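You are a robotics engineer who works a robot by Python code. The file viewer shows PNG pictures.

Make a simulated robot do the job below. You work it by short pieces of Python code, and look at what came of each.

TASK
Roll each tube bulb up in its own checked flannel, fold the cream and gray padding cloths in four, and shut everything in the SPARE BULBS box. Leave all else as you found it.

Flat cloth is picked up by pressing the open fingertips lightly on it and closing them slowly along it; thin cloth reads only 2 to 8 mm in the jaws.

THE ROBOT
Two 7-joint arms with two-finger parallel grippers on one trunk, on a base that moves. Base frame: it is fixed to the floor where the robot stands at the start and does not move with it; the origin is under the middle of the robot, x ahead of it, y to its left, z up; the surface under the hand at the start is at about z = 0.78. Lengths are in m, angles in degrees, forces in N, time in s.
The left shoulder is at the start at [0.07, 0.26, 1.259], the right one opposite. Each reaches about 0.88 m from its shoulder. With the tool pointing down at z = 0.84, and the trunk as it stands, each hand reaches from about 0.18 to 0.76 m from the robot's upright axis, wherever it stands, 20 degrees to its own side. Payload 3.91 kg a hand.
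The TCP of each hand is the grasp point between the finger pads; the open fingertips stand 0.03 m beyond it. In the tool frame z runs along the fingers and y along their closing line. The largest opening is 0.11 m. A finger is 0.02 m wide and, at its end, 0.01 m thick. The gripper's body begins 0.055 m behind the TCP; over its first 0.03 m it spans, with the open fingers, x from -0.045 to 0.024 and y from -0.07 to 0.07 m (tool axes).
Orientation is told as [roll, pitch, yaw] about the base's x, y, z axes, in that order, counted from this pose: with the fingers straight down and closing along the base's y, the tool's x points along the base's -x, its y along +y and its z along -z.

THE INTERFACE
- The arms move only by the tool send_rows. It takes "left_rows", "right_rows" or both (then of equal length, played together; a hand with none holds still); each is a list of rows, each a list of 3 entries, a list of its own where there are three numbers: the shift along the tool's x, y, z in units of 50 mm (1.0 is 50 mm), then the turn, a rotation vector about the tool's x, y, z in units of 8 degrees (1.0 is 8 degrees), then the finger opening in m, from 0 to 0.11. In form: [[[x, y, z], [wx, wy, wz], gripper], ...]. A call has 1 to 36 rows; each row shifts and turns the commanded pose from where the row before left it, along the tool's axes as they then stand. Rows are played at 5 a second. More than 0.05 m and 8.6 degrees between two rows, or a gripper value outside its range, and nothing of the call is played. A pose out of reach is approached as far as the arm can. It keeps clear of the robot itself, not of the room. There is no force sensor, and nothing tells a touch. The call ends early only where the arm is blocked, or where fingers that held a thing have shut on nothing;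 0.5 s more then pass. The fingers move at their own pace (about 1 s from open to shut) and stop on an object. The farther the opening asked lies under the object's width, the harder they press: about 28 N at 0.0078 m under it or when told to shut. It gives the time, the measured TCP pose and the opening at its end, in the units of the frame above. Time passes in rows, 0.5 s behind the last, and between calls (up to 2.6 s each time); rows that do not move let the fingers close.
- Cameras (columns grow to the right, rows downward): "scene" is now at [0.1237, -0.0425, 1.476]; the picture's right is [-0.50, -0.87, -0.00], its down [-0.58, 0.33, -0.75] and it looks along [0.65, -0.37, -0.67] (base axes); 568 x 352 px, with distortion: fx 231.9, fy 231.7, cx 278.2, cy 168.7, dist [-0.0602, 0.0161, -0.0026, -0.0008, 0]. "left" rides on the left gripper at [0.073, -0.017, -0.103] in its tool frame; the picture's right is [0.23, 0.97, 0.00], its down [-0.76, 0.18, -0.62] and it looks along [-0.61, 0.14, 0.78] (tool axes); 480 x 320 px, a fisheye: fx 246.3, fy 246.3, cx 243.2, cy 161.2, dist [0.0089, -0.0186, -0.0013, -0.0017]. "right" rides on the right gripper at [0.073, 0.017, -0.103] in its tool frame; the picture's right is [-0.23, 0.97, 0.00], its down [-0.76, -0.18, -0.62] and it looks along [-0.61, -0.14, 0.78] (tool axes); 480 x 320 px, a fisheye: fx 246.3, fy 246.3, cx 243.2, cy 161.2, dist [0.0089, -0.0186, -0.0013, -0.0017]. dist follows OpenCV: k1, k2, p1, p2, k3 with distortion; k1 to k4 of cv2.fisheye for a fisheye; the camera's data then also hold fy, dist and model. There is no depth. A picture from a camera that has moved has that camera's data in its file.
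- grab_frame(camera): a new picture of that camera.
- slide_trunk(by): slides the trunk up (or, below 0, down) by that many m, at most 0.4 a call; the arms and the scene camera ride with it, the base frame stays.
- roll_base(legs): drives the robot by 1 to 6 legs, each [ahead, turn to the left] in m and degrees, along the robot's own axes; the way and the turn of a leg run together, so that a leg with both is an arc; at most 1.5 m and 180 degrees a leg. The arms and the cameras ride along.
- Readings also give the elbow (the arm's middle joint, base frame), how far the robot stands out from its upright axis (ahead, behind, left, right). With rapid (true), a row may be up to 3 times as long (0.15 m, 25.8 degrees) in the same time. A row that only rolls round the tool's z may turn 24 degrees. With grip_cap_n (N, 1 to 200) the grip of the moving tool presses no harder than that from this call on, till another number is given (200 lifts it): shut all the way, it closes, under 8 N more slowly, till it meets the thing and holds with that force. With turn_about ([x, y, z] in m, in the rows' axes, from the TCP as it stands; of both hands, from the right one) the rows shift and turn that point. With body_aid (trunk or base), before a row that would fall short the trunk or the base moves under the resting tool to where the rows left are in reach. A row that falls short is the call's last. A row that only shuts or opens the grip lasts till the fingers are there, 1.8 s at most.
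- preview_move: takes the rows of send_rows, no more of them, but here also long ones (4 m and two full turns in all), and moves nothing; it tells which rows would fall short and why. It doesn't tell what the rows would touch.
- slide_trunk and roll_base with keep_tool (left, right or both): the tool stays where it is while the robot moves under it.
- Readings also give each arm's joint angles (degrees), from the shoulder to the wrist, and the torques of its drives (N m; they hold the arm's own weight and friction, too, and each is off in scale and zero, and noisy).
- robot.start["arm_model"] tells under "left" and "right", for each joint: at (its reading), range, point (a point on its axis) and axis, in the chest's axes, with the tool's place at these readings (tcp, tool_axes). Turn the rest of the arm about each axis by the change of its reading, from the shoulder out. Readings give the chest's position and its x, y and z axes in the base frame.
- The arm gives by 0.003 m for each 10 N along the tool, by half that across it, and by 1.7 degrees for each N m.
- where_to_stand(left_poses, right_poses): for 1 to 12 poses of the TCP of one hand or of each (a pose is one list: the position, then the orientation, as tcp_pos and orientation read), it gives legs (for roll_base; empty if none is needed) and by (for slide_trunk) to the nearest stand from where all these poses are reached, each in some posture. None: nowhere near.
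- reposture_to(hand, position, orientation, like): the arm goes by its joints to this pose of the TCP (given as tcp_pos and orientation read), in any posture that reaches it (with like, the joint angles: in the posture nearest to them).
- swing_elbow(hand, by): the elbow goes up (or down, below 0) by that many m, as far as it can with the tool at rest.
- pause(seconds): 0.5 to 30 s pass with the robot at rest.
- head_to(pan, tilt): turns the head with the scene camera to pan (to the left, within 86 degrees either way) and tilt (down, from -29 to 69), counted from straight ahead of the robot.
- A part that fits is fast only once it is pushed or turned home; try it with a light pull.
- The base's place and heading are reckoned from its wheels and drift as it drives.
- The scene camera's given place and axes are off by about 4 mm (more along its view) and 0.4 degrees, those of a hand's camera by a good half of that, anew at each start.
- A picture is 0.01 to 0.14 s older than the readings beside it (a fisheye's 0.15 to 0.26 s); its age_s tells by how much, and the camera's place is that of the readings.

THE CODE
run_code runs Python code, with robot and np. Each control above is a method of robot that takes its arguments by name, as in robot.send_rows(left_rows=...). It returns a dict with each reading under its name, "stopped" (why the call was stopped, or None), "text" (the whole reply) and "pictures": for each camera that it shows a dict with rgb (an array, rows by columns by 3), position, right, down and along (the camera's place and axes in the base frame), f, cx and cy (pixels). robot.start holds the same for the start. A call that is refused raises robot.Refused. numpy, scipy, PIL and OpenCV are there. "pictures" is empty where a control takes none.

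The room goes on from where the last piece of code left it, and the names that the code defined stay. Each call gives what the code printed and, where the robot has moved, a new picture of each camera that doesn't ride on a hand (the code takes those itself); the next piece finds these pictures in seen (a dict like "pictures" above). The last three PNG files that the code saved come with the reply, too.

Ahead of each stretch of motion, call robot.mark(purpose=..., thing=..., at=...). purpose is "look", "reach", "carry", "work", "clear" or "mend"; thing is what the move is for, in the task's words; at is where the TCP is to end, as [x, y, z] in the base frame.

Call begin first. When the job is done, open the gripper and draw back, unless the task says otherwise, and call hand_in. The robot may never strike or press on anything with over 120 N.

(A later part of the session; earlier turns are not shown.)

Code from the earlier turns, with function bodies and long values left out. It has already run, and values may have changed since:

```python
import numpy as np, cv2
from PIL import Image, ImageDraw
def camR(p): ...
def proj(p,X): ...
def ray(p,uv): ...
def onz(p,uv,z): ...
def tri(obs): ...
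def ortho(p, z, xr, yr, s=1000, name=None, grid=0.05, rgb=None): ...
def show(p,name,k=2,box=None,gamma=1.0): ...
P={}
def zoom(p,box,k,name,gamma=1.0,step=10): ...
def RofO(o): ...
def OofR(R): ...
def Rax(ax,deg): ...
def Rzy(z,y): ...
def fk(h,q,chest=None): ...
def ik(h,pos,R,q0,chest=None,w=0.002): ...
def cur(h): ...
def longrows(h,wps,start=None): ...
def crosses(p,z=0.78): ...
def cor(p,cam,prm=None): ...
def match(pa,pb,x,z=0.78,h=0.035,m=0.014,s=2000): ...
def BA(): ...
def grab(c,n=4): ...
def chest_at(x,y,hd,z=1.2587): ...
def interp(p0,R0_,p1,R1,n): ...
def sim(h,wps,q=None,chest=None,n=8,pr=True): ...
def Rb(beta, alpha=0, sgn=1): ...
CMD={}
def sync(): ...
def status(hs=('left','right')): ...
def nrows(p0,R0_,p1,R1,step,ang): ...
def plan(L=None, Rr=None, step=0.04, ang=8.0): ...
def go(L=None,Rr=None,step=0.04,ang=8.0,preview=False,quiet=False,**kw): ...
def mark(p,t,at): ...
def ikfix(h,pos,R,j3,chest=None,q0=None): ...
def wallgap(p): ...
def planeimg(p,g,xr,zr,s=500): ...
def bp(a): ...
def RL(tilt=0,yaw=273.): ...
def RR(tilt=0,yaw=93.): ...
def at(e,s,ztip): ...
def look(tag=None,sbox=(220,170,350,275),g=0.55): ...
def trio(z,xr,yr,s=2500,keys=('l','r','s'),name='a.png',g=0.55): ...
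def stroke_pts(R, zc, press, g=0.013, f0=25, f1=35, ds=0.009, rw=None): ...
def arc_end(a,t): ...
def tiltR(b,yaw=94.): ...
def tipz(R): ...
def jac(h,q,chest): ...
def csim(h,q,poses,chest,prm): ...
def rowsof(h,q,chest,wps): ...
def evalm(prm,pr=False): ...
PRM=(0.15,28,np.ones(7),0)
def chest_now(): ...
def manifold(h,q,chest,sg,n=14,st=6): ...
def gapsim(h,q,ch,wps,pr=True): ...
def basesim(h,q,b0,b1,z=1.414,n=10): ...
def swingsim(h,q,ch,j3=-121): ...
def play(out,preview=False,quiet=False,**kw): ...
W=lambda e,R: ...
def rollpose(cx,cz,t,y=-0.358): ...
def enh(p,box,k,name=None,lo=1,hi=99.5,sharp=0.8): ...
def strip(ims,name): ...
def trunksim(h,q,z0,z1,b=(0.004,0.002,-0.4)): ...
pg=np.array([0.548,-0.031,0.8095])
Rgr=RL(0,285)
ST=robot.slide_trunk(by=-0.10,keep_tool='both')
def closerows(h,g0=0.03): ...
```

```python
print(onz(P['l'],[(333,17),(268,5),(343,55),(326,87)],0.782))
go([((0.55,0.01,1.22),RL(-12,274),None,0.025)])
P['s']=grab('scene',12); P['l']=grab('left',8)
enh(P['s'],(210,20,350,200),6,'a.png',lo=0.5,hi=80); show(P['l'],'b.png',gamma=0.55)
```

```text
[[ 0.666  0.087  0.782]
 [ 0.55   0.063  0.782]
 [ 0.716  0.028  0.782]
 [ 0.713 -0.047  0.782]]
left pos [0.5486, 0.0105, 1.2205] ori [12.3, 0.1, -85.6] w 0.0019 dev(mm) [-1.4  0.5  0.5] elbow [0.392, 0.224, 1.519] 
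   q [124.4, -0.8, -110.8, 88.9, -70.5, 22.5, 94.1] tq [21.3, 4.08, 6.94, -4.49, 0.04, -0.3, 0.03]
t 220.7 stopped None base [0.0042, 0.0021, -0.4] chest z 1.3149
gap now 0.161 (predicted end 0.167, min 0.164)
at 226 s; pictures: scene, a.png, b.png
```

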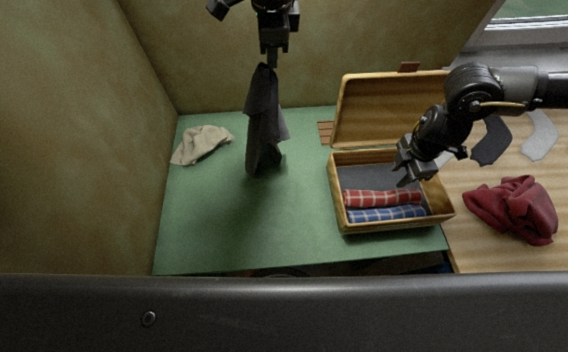

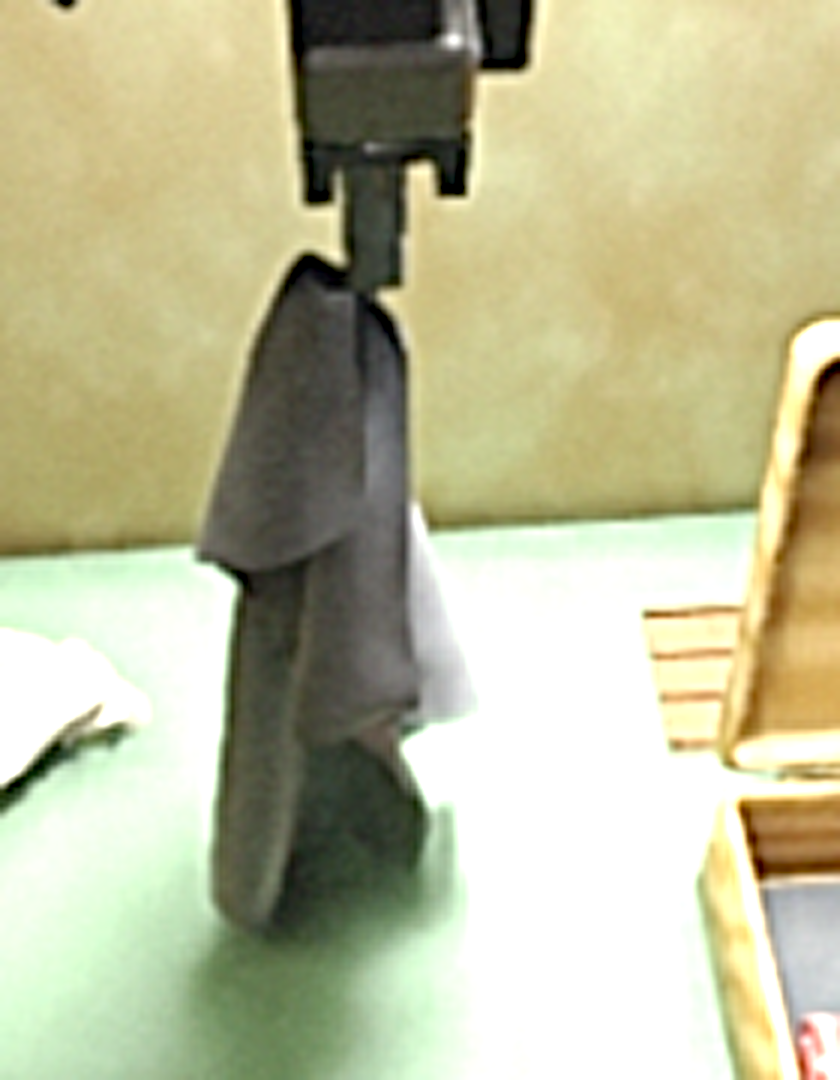

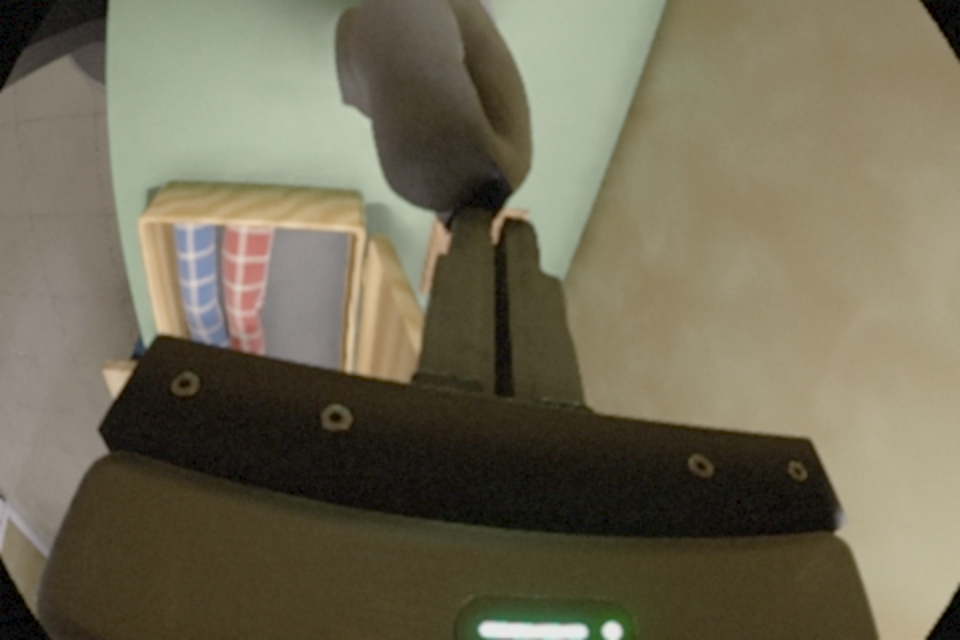

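```python
for uv in [(250,175),(281,160),(279,166),(243,112),(270,107),(260,143),(289,139)]:
    v=ray(P['s'],uv)[0]; o=P['s']['position']; print(uv,[ (o+v*(x-o[0])/v[0]).round(3).tolist() for x in (0.50,0.55,0.6)])
W=[((0.50,0.015,1.255),RL(-8,274),None,0.025),((0.34,0.02,1.255),RL(0,274),None,0.025),((0.34,0.02,1.215),RL(0,274),None,0.015),((0.58,0.02,0.96),RL(-10,274),None,0.025),((0.60,0.02,0.87),RL(-15,274),None,0.025)]
go(W,preview=True)
q=ST['left_joint angles']
for w in W: q=gapsim('left',q,chest_now(),[(w[0],w[1],w[3])])
```

```text
(250, 175) [[0.5, 0.093, 0.812], [0.55, 0.106, 0.72], [0.6, 0.118, 0.628]]
(281, 160) [[0.5, -0.011, 0.904], [0.55, -0.012, 0.824], [0.6, -0.013, 0.744]]
(279, 166) [[0.5, -0.005, 0.868], [0.55, -0.005, 0.784], [0.6, -0.006, 0.7]]
(243, 112) [[0.5, 0.076, 1.109], [0.55, 0.086, 1.057], [0.6, 0.096, 1.005]]
(270, 107) [[0.5, 0.014, 1.123], [0.55, 0.016, 1.073], [0.6, 0.018, 1.023]]
(260, 143) [[0.5, 0.046, 0.991], [0.55, 0.052, 0.923], [0.6, 0.059, 0.855]]
(289, 139) [[0.5, -0.031, 1.007], [0.55, -0.035, 0.941], [0.6, -0.04, 0.875]]
32 rows: every row is in reach
  -> [ 133.    1. -112.   97.  -65.   32.  100.] elbow [0.361 0.234 1.563] gap min 0.146 end 0.148
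  -> [ 138.    5. -100.  123.  -57.   36.  130.] elbow [0.334 0.263 1.592] gap min 0.118 end 0.118
  -> [ 133.    3. -102.  126.  -56.   29.  132.] elbow [0.355 0.251 1.571] gap min 0.122 end 0.131
  -> [  97.   -5. -125.   77.  -56.    4.   88.] elbow [0.449 0.202 1.34 ] gap min 0.136 end 0.187
  -> [  83.   -6. -125.   64.  -54.   -7.   79.] elbow [0.443 0.191 1.253] gap min 0.190 end 0.197
at 226 s; pictures: scene
```

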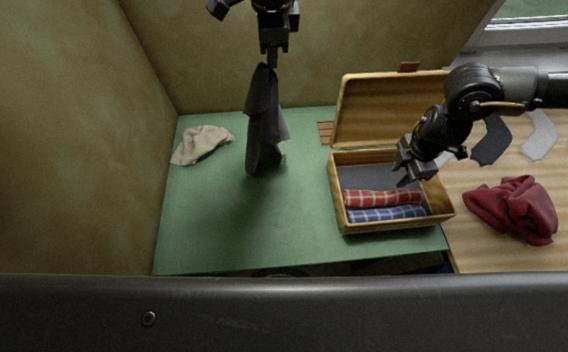

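```python
go([((0.52,0.005,1.25),RL(-8,274),None,0.02),((0.37,-0.015,1.25),RL(0,274),None,0.022),((0.35,-0.018,1.245),RL(0,274),None,0.01)])
P['s']=grab('scene',12); P['l']=grab('left',8)
enh(P['s'],(200,40,380,270),5,'a.png',lo=0.5,hi=85); show(P['l'],'b.png',gamma=0.55)
```

```text
left pos [0.3481, -0.0187, 1.2442] ori [0.3, -0.1, -85.8] w 0.0019 dev(mm) [-1.9 -0.7 -0.8] elbow [0.365, 0.226, 1.557] 
   q [130.0, -0.3, -93.0, 116.6, -67.1, 33.5, 127.5] tq [15.12, 4.35, 6.58, -3.93, -0.09, 0.01, 0.02]
t 229.0 stopped None base [0.0043, 0.0021, -0.4] chest z 1.3151
gap now 0.157 (predicted end 0.157, min 0.152)
at 231 s; pictures: scene, a.png, b.png
```

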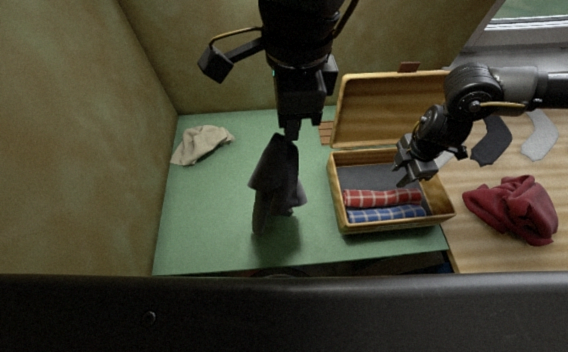

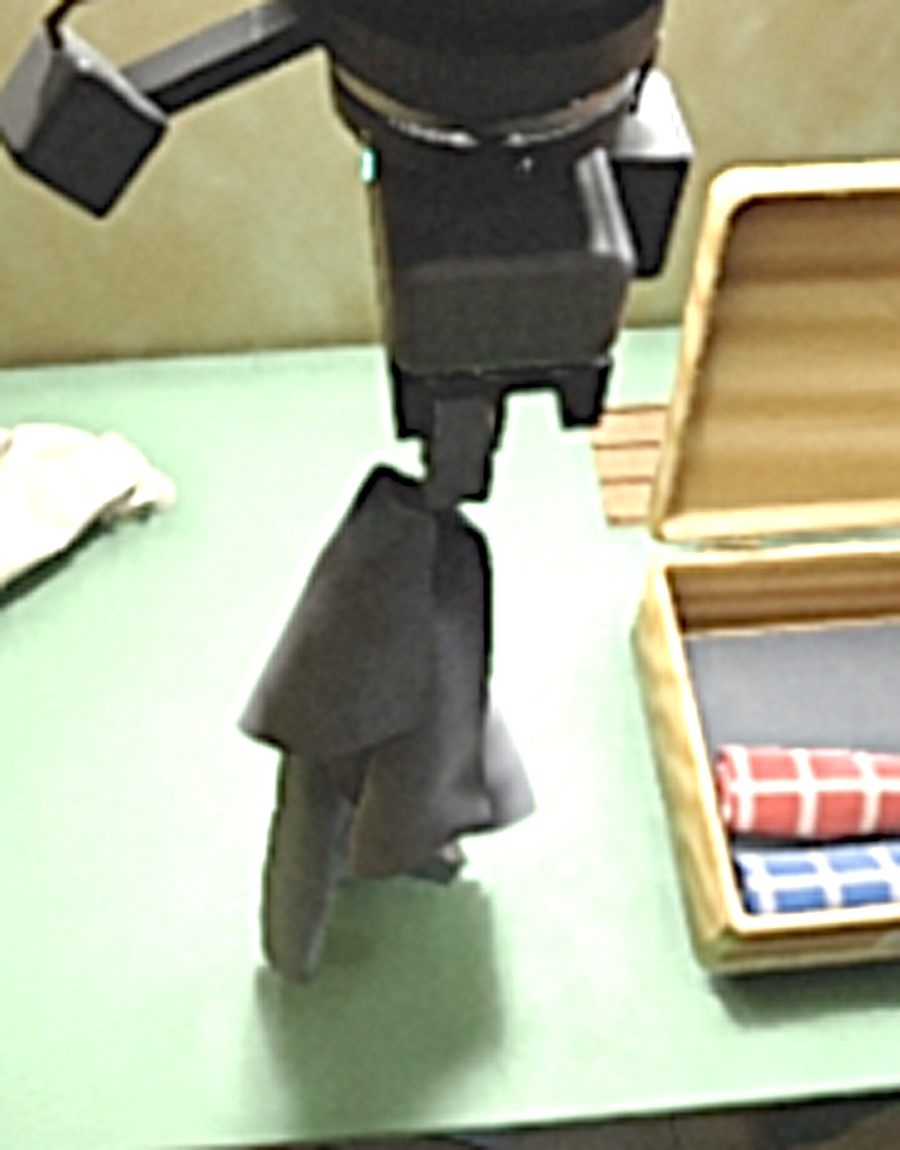

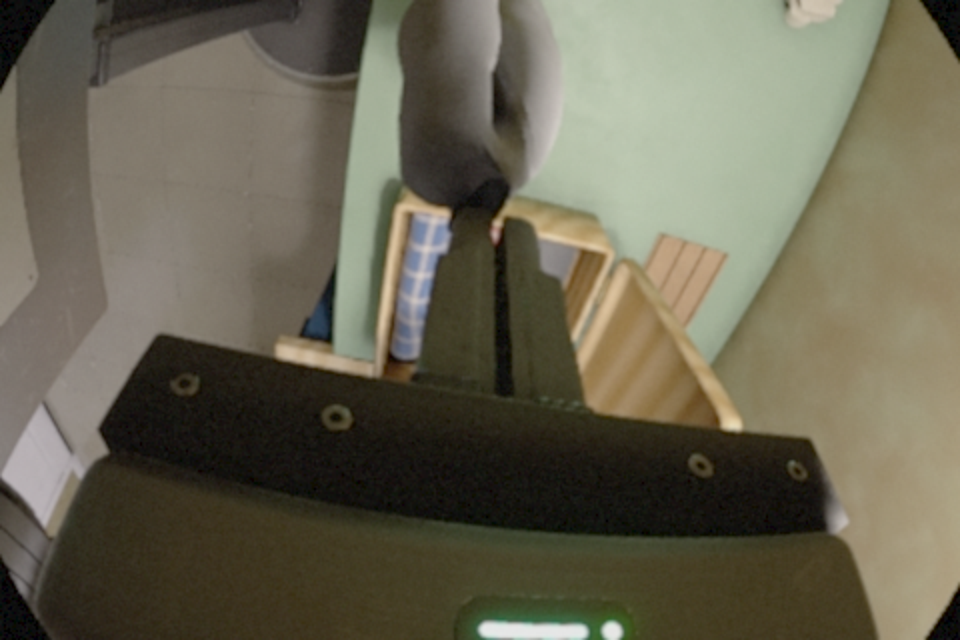

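```python
go([((0.355,-0.015,1.215),None,None,0.015),((0.60,-0.005,0.96),RL(-12,274),None,0.025),((0.63,0.0,0.87),RL(-18,274),None,0.025)])
mark('clear','gray padding cloth',(0.5,0.08,1.05))
go([((0.632,0.0,0.872),None,0.05,2),((0.62,0.01,0.93),None,0.05),((0.50,0.07,1.05),RL(0,274),0.03)])
P['s']=grab('scene',12); P['l']=grab('left',8)
ortho(P['s'],0.785,(0.2,0.75),(-0.2,0.25),s=2000,name='a.png',grid=0.02,rgb=(255*(P['s']['rgb']/255.)**0.6).astype(np.uint8)); show(P['l'],'b.png',gamma=0.6)
```

```text
left pos [0.6304, 0.0002, 0.8703] ori [18.2, 0.0, -85.7] w 0.0019 dev(mm) [0.4 0.2 0.3] elbow [0.433, 0.168, 1.232] 
   q [79.7, -9.6, -119.7, 51.7, -55.6, -8.8, 71.0] tq [24.29, -1.09, 5.82, -1.95, 0.15, -0.41, 0.02]
t 236.1 stopped None base [0.0043, 0.0021, -0.4] chest z 1.3135
gap now 0.220 (predicted end 0.229, min 0.158)
left pos [0.4992, 0.0693, 1.0506] ori [0.4, -0.1, -86.0] w 0.0295 dev(mm) [-0.8 -0.7  0.6] elbow [0.445, 0.289, 1.393] 
   q [103.8, 9.1, -110.9, 100.7, -69.1, 9.5, 95.5] tq [21.55, 0.26, 6.98, -1.48, -0.11, 0.0, 0.01]
t 238.5 stopped None base [0.0043, 0.0021, -0.4] chest z 1.3137
gap now 0.100 (predicted end 0.101, min 0.097)
at 239 s; pictures: scene, a.png, b.png
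```

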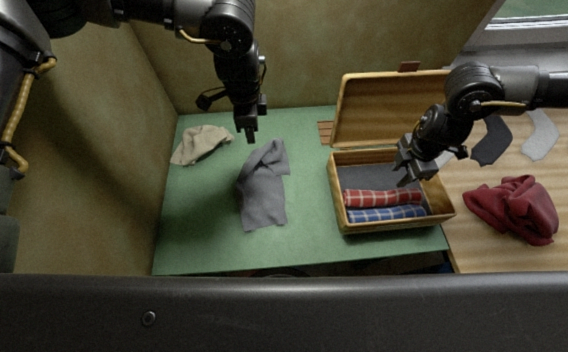

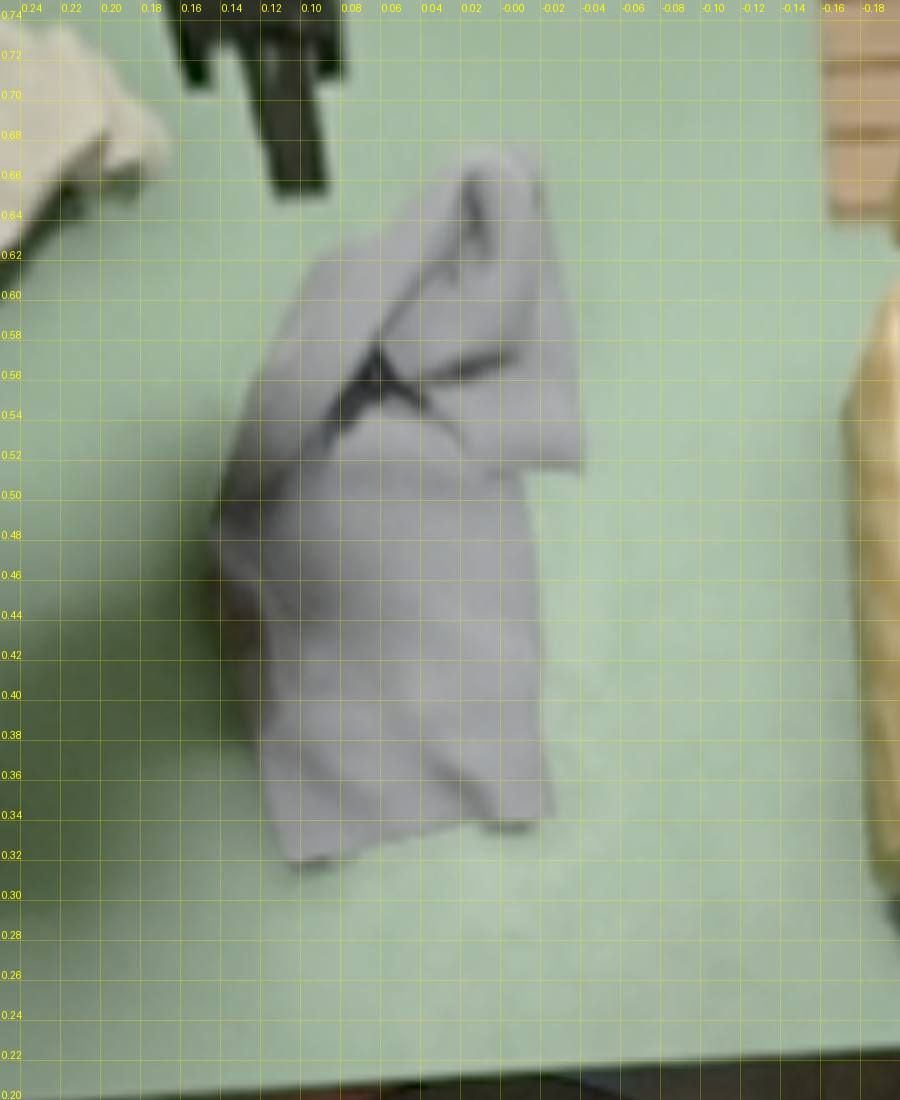

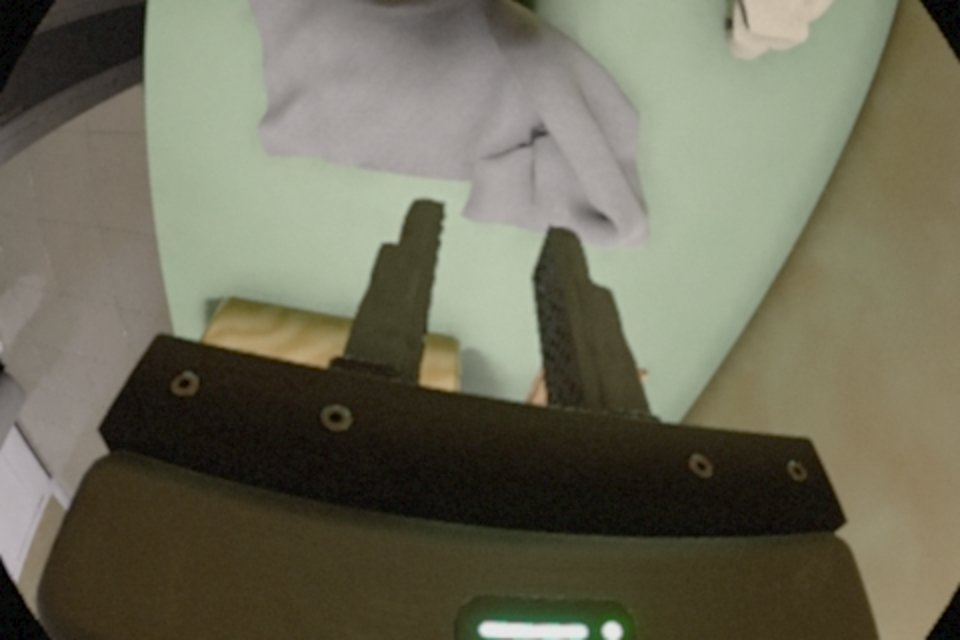

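```python
def enhg(a,k=1,lo=2,hi=99.5,mask=None):
    a=a.astype(np.float32)
    if k!=1: a=cv2.resize(a,None,fx=k,fy=k,interpolation=cv2.INTER_CUBIC)
    g=a.mean(2); lg=np.log(g+4); d=lg-cv2.GaussianBlur(lg,(0,0),25)
    o=np.clip(0.62+1.6*d,0,1)[...,None]*(a/(g[...,None]+1e-3))*255
    return np.clip(o,0,255).astype(np.uint8)
P['s']=grab('scene',30); P['l']=grab('left',30)
Image.fromarray(enhg(P['s']['rgb'][130:240,225:305],9)).save('a.png')
Image.fromarray(enhg(P['l']['rgb'][0:130,115:335],6)).save('b.png')
```

```text
code82:5: RuntimeWarning: invalid value encountered in log
  g=a.mean(2); lg=np.log(g+4); d=lg-cv2.GaussianBlur(lg,(0,0),25)
code82:7: RuntimeWarning: invalid value encountered in cast
  return np.clip(o,0,255).astype(np.uint8)
at 239 s; pictures: a.png, b.png
```

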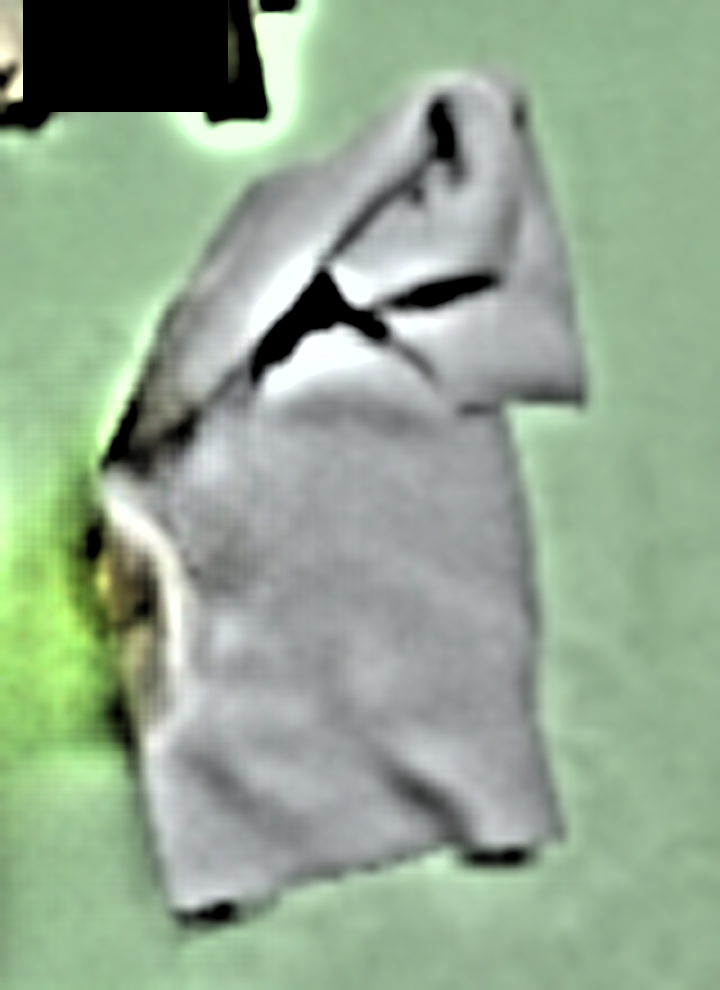

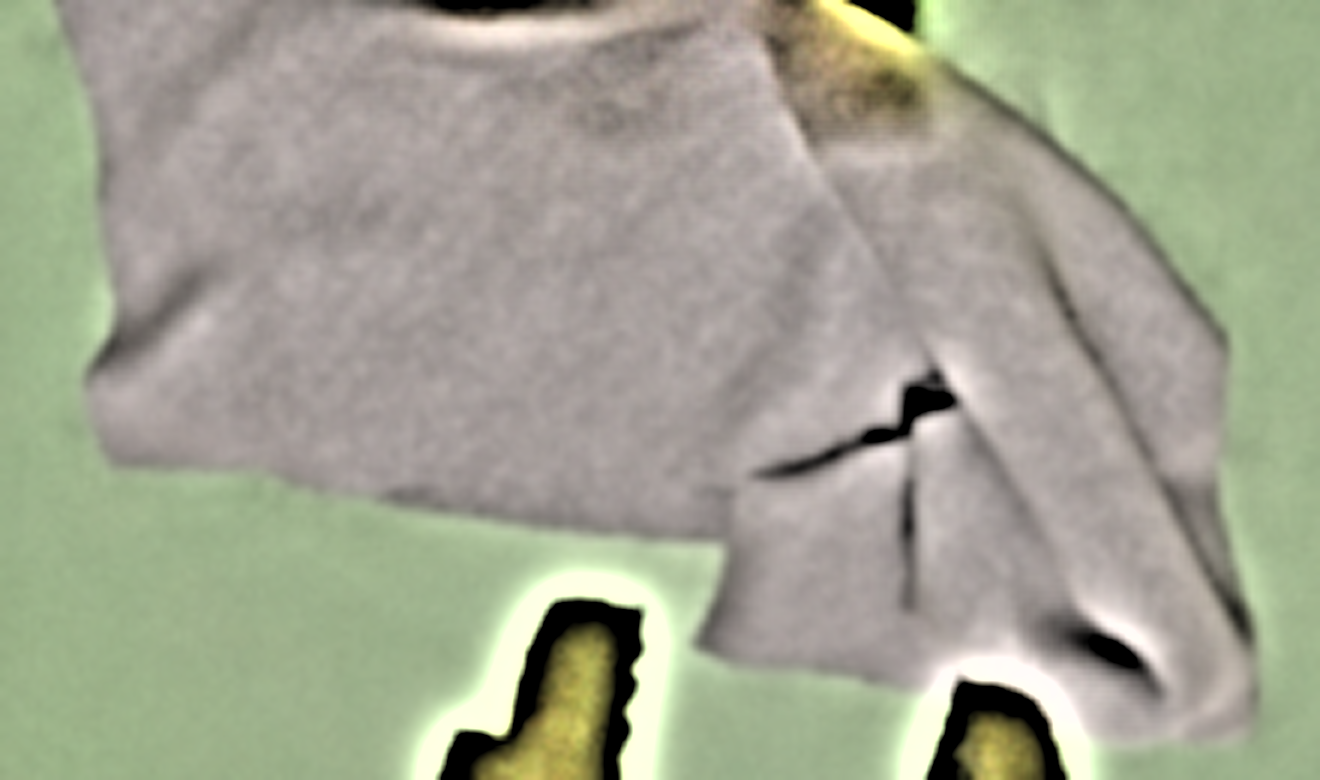

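```python
def enhg(a,k=1,sg=25,gain=1.6):
    a=a.astype(np.float32)
    if k!=1: a=np.clip(cv2.resize(a,None,fx=k,fy=k,interpolation=cv2.INTER_CUBIC),0,255)
    g=a.mean(2); lg=np.log(g+25); d=lg-cv2.GaussianBlur(lg,(0,0),sg)
    o=np.clip(0.6+gain*d+0.25*(lg-np.median(lg)),0,1)[...,None]*((a+10)/(g[...,None]+10))*255
    return np.clip(o,0,255).astype(np.uint8)
mark('reach','near corners of the gray padding cloth',(0.335,0.095,0.81))
go([((0.38,0.085,0.93),None,0.03),((0.31,0.095,0.875),RL(0,274),0.03)],[((0.36,-0.14,0.96),RR(0,94),0.03),((0.325,-0.05,0.875),RR(0,94),0.03)])
for k,c in (('l','left'),('r','right'),('s','scene')): P[k]=grab(c,16)
Image.fromarray(enhg(P['l']['rgb'][0:220,120:480],3.5)).save('a.png')
Image.fromarray(enhg(P['r']['rgb'][0:220,0:360],3.5)).save('b.png')
```

```text
left pos [0.3098, 0.0938, 0.8746] ori [0.3, -0.1, -85.9] w 0.0295 dev(mm) [-0.2 -1.2 -0.4] elbow [0.445, 0.2651, 1.231] 
   q [79.9, 5.0, -122.6, 123.2, -66.5, -26.7, 120.2] tq [17.37, -0.22, 5.54, 1.93, -0.03, -0.03, -0.01]
right pos [0.3247, -0.0502, 0.8745] ori [-0.2, 0.2, 94.1] w 0.0307 dev(mm) [-0.3 -0.2 -0.5] elbow [0.437, -0.237, 1.221] 
   q [78.0, 0.3, -117.1, 115.0, -70.4, -22.4, 109.1] tq [23.78, 0.26, 5.58, 2.83, -0.05, 0.09, 0.03]
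t 240.9 stopped None base [0.0043, 0.0021, -0.4] chest z 1.3142
gap now 0.124 (predicted end 0.135, min 0.099)
at 241 s; pictures: scene, a.png, b.png
```

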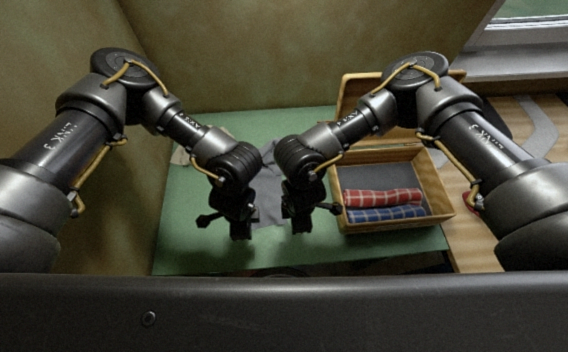

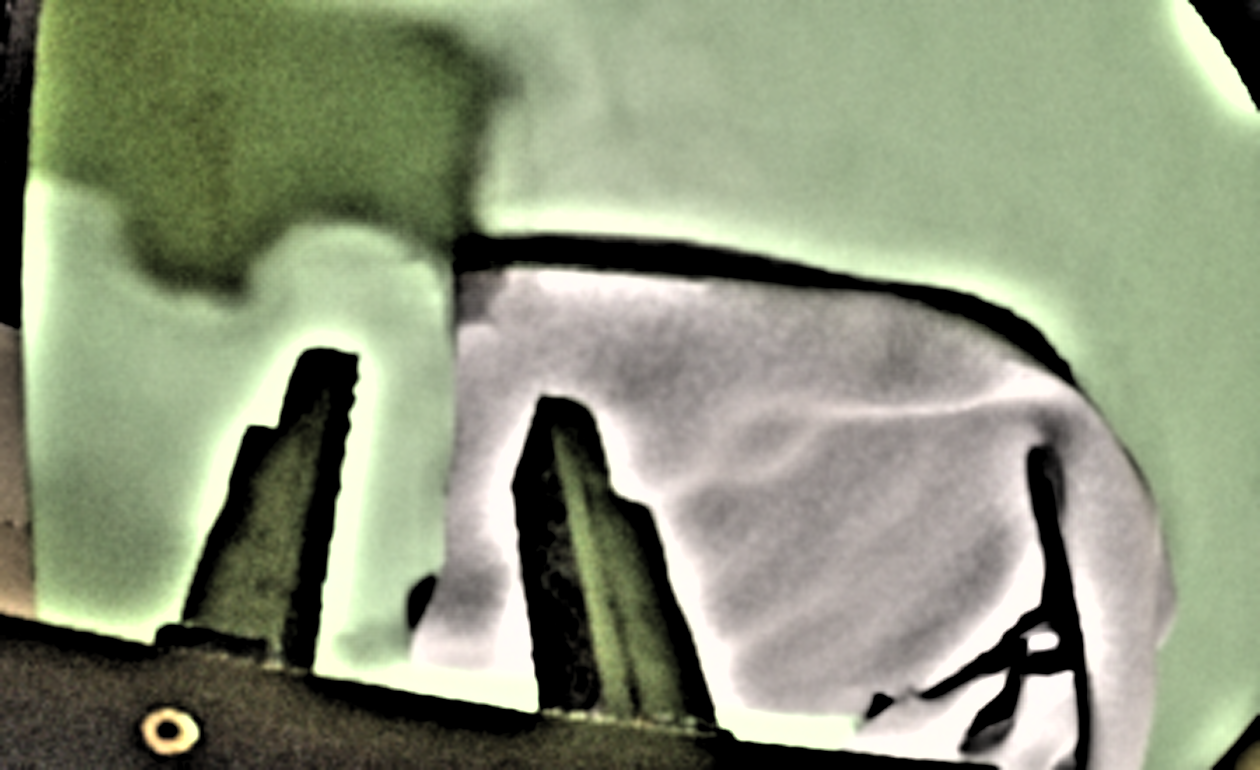

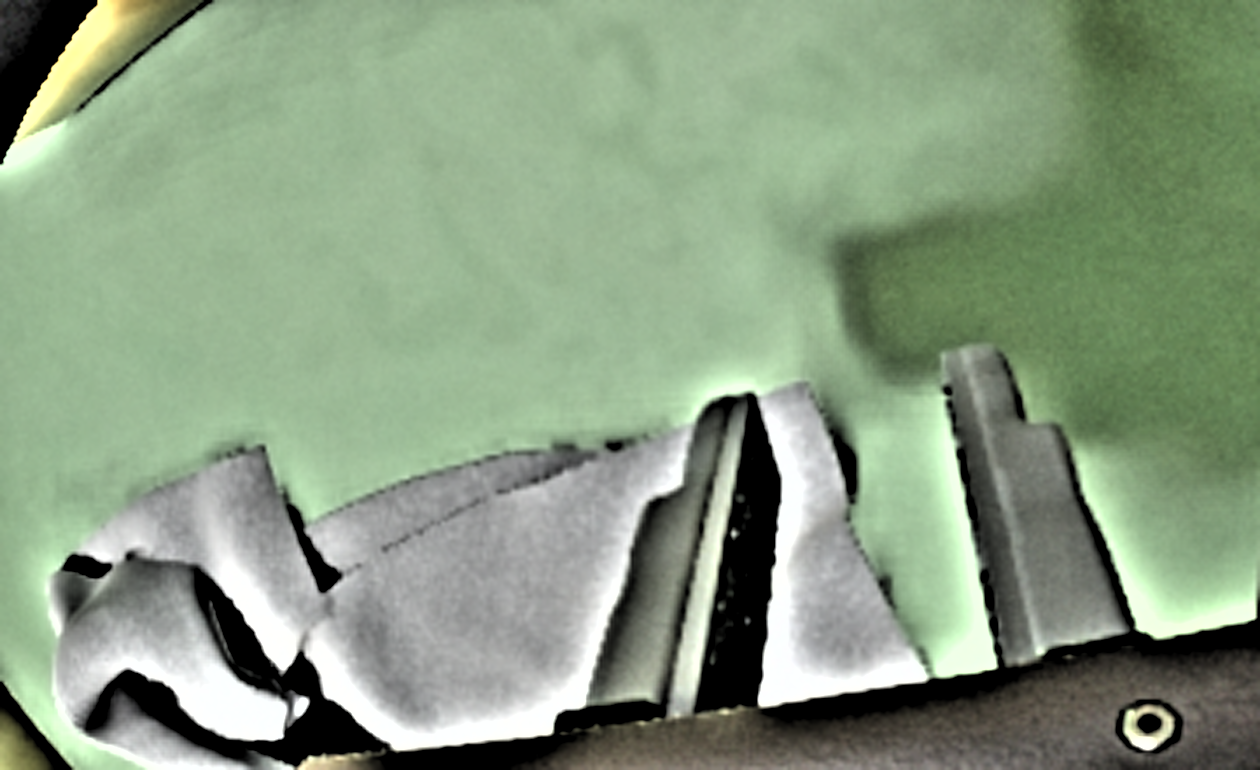

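```python
enh(P['l'],(220,50,470,215),5,'a.png',lo=1,hi=99,sharp=0.5)
enh(P['r'],(0,90,290,225),4.5,'b.png',lo=1,hi=99,sharp=0.5)
```

```text
at 241 s; pictures: a.png, b.png
```

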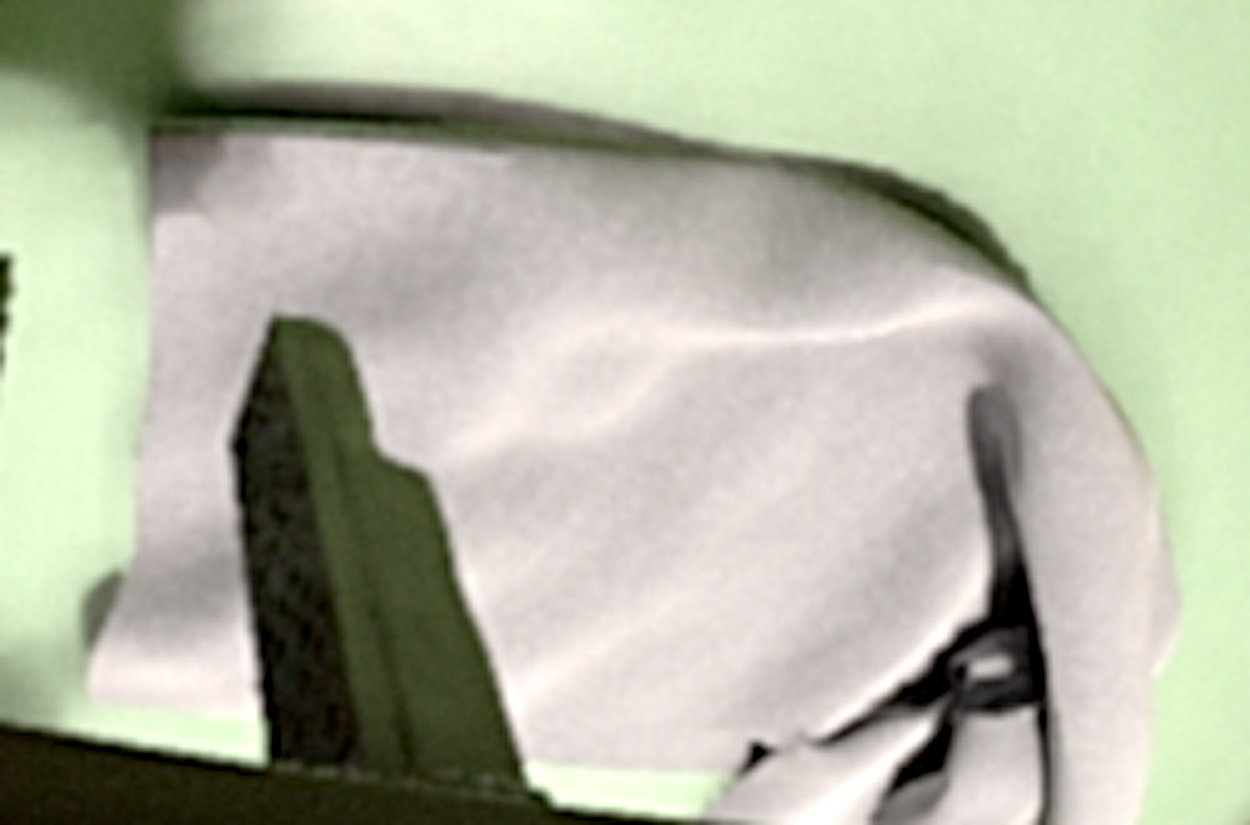

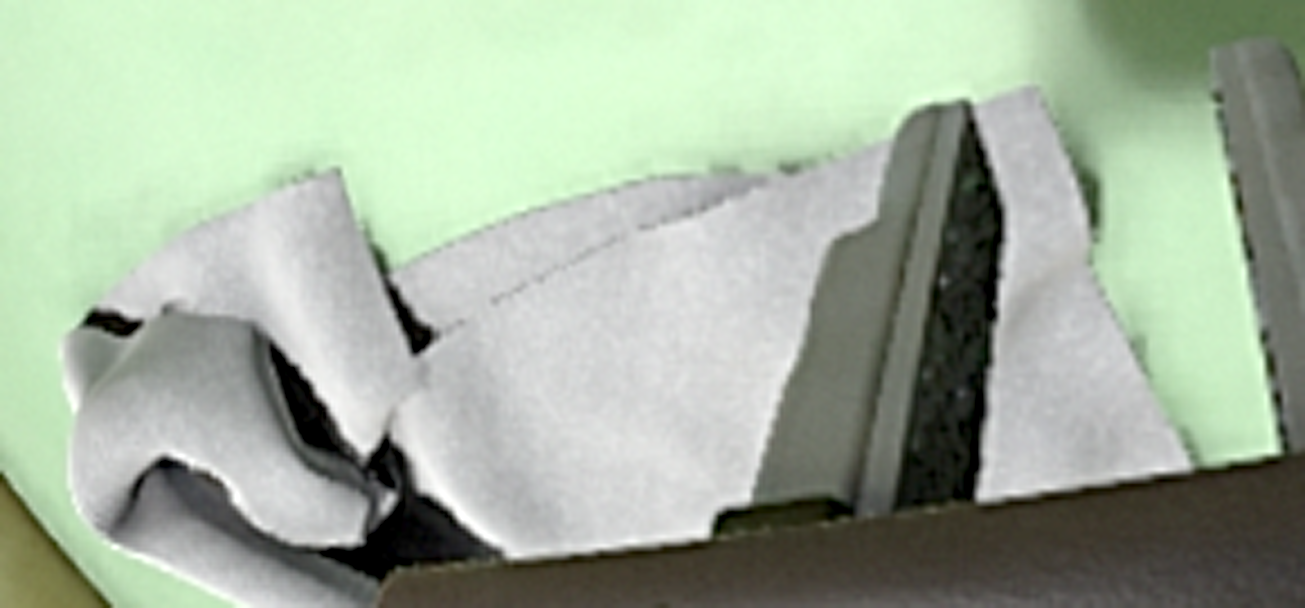

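```python
def gam(p,g=0.6): return (255*(p['rgb']/255.)**g).astype(np.uint8)
print(onz(P['r'],[(231,109.6),(75.5,127.3)],0.783))
ortho(P['r'],0.784,(0.30,0.62),(-0.08,0.1),s=3500,name='a.png',grid=0.02,rgb=gam(P['r']))
pC=np.array([0.362,-0.013,0.8095]); pB=np.array([0.535,-0.028,0.8095])
WL=[((0.33,0.09,0.875),None,None),(pC+[0,0,0.04],None,None),(pC,None,None,0.02),((0.37,0.03,0.95),None,None),((0.42,0.12,1.2),RL(0,240),None)]
WR=[((0.47,-0.06,0.89),None,None),(pB+[0,0,0.04],None,None),(pB,None,None,0.02),((0.5,-0.08,0.95),None,None),((0.42,-0.14,1.2),None,None)]
go(WL,WR,preview=True)
```

```text
[[ 0.337 -0.029  0.783]
 [ 0.507 -0.043  0.783]]
20 rows: every row is in reach
at 241 s; pictures: scene, a.png
```

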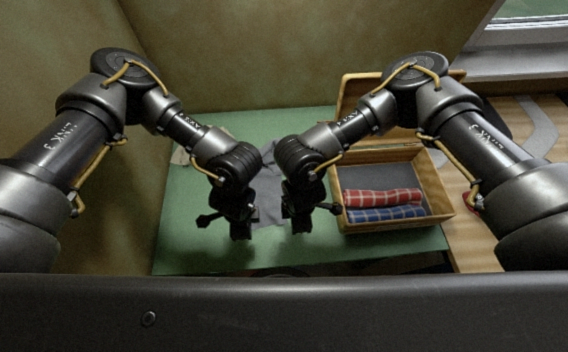

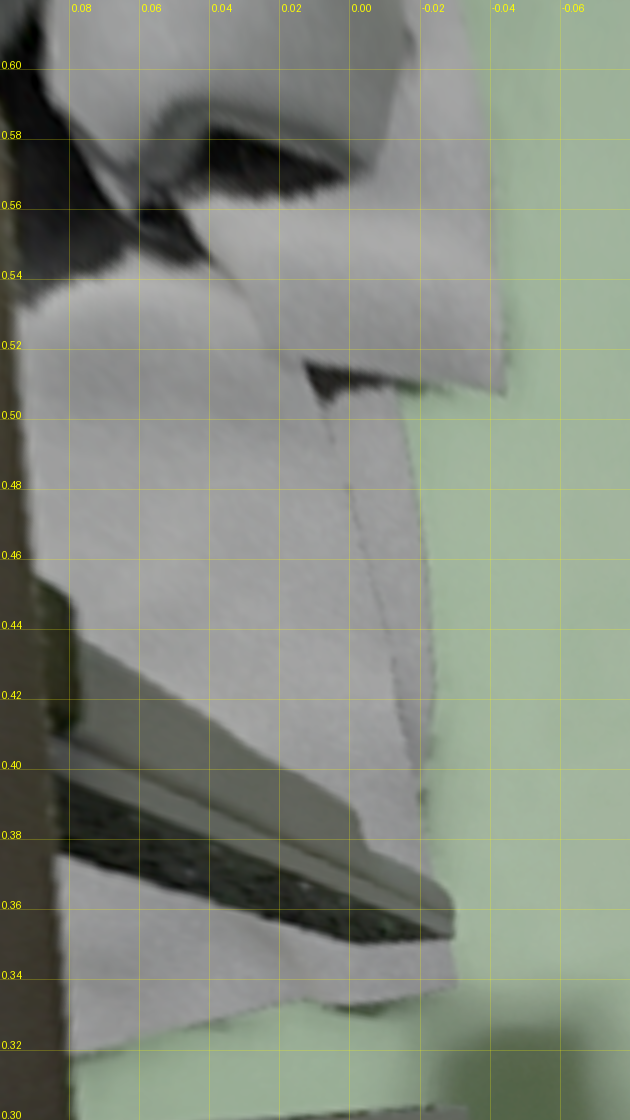

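```python
status()
import inspect
P['s']=grab('scene',2) if False else P['s']
```

```text
left pos [0.3098, 0.0938, 0.8746] ori [0.3, -0.1, -85.9] w 0.0295 dev(mm) [-0.2 -1.2 -0.4] elbow [0.445, 0.2651, 1.231] 
   q [79.9, 5.0, -122.6, 123.2, -66.5, -26.7, 120.2] tq [17.37, -0.22, 5.54, 1.93, -0.03, -0.03, -0.01]
right pos [0.3247, -0.0502, 0.8745] ori [-0.2, 0.2, 94.1] w 0.0307 dev(mm) [-0.3 -0.2 -0.5] elbow [0.437, -0.237, 1.221] 
   q [78.0, 0.3, -117.1, 115.0, -70.4, -22.4, 109.1] tq [23.78, 0.26, 5.58, 2.83, -0.05, 0.09, 0.03]
t 240.9 stopped None base [0.0043, 0.0021, -0.4] chest z 1.3142
at 241 s; pictures: none, as the robot has not moved
```

```python
look('g0')
show(P['s'],'c.png',gamma=0.7,k=2.2) 
```

```text
at 241 s; pictures: a.png, b.png, c.png
```

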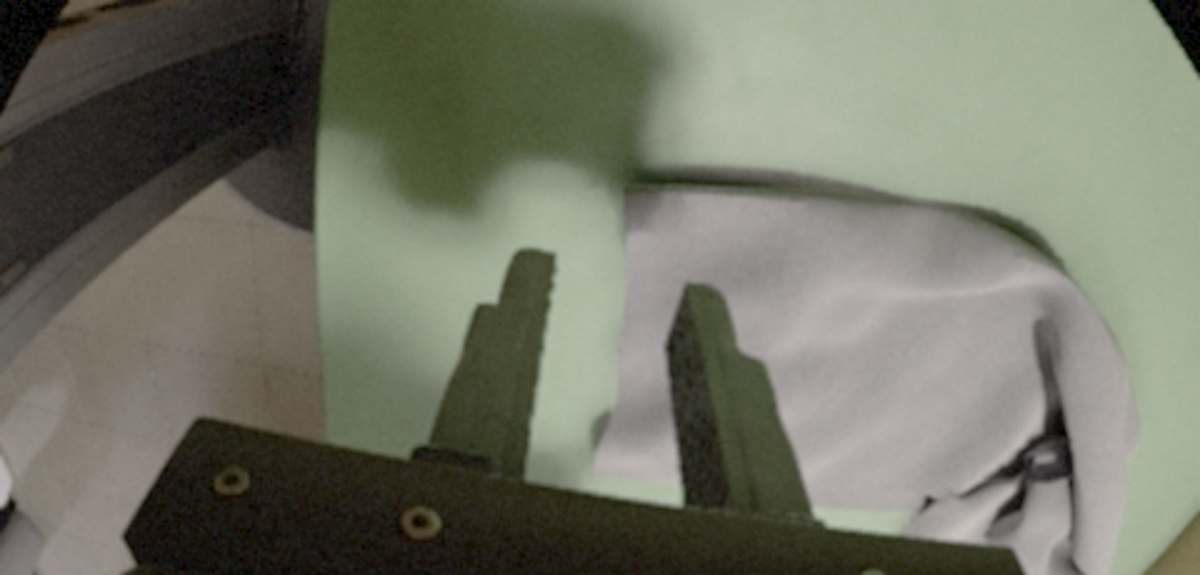

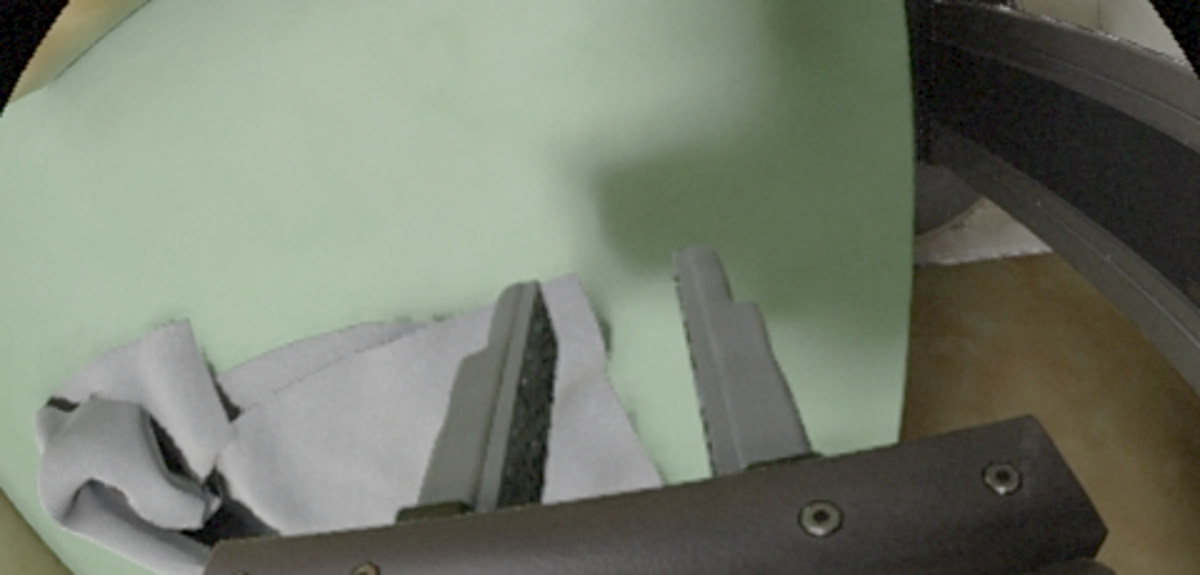

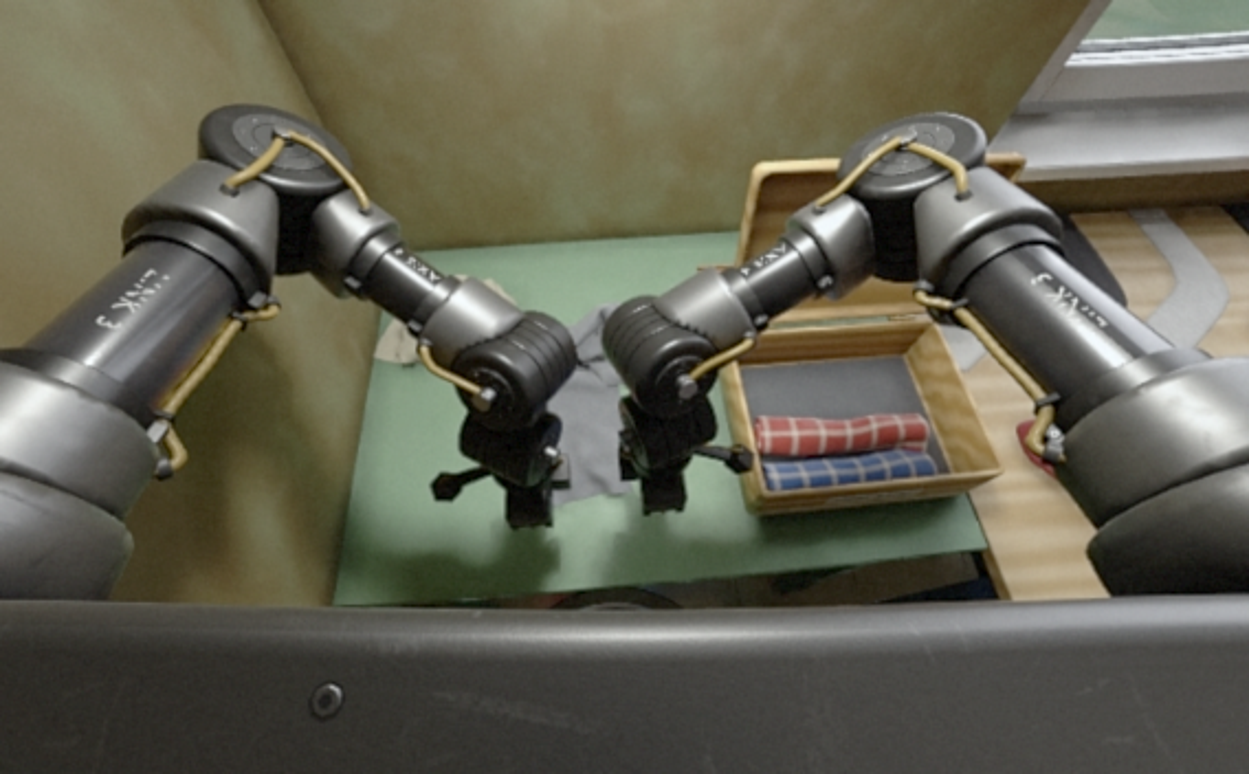

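```python
ortho(P['r'],0.783,(0.28,0.72),(-0.12,0.2),s=2400,name='a.png',grid=0.02,rgb=gam(P['r']))
ortho(P['l'],0.783,(0.28,0.72),(-0.12,0.2),s=2400,name='b.png',grid=0.02,rgb=gam(P['l']))
```

```text
at 241 s; pictures: a.png, b.png
```

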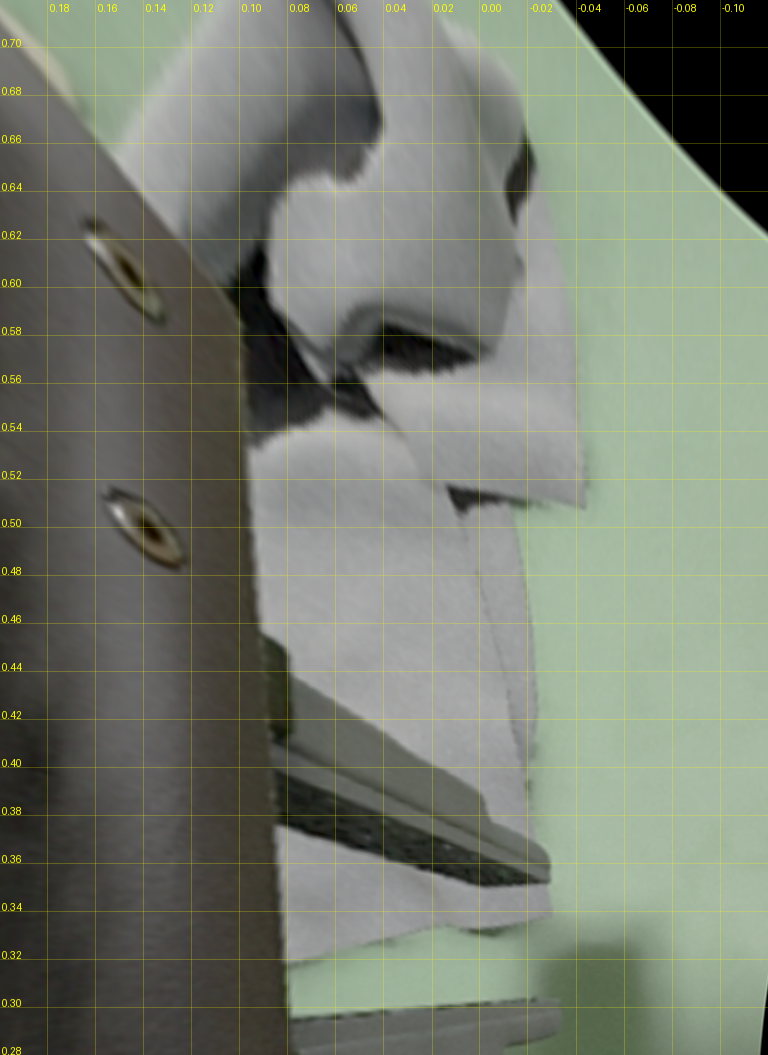

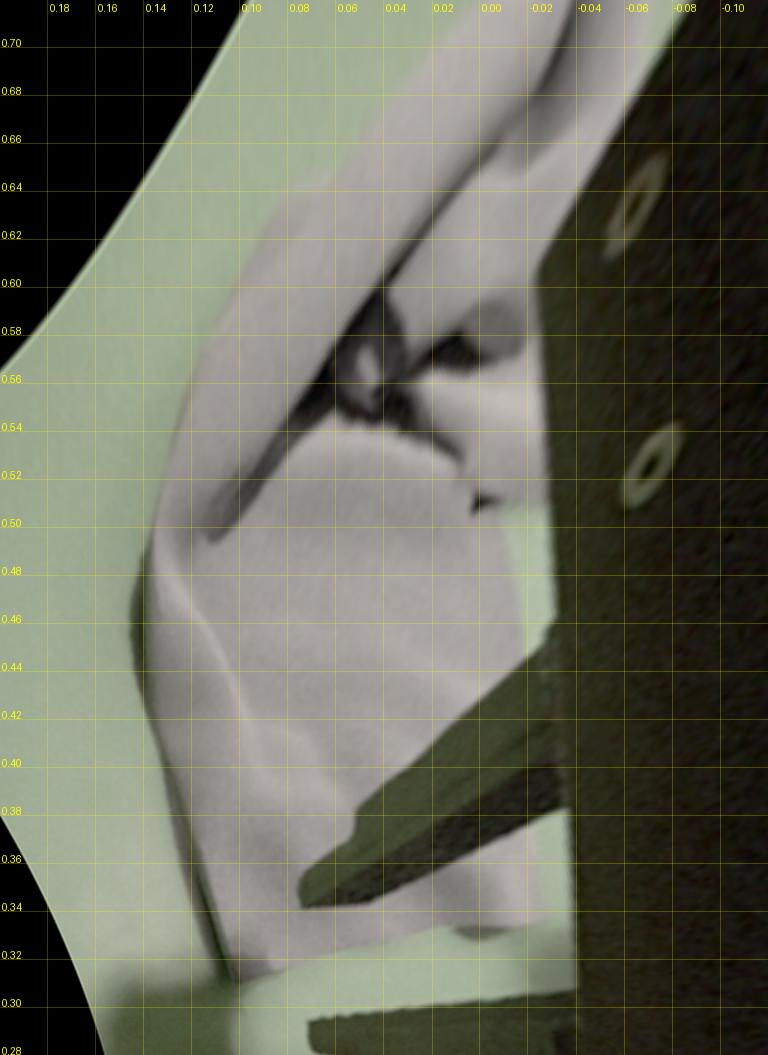

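```python
pC=np.array([0.357,-0.014,0.8095]); pB=np.array([0.530,-0.030,0.8095]); Z=np.array([0,0,1.])
q2,tr=csim('right',ST['right_joint angles'],rowsof('right',ST['right_joint angles'],chest_now(),[((0.47,-0.06,0.89),RR(0,94),0.04),(pB+0.04*Z,RR(0,94),0.04),(pB,RR(0,94),0.04)]),chest_now(),PRM)
print(q2.round(0),tr[-1])
```

```text
[  76.   -6. -123.   60.  -56.    2.   66.] [ 0.429 -0.198  1.206]
at 241 s; pictures: none, as the robot has not moved
```

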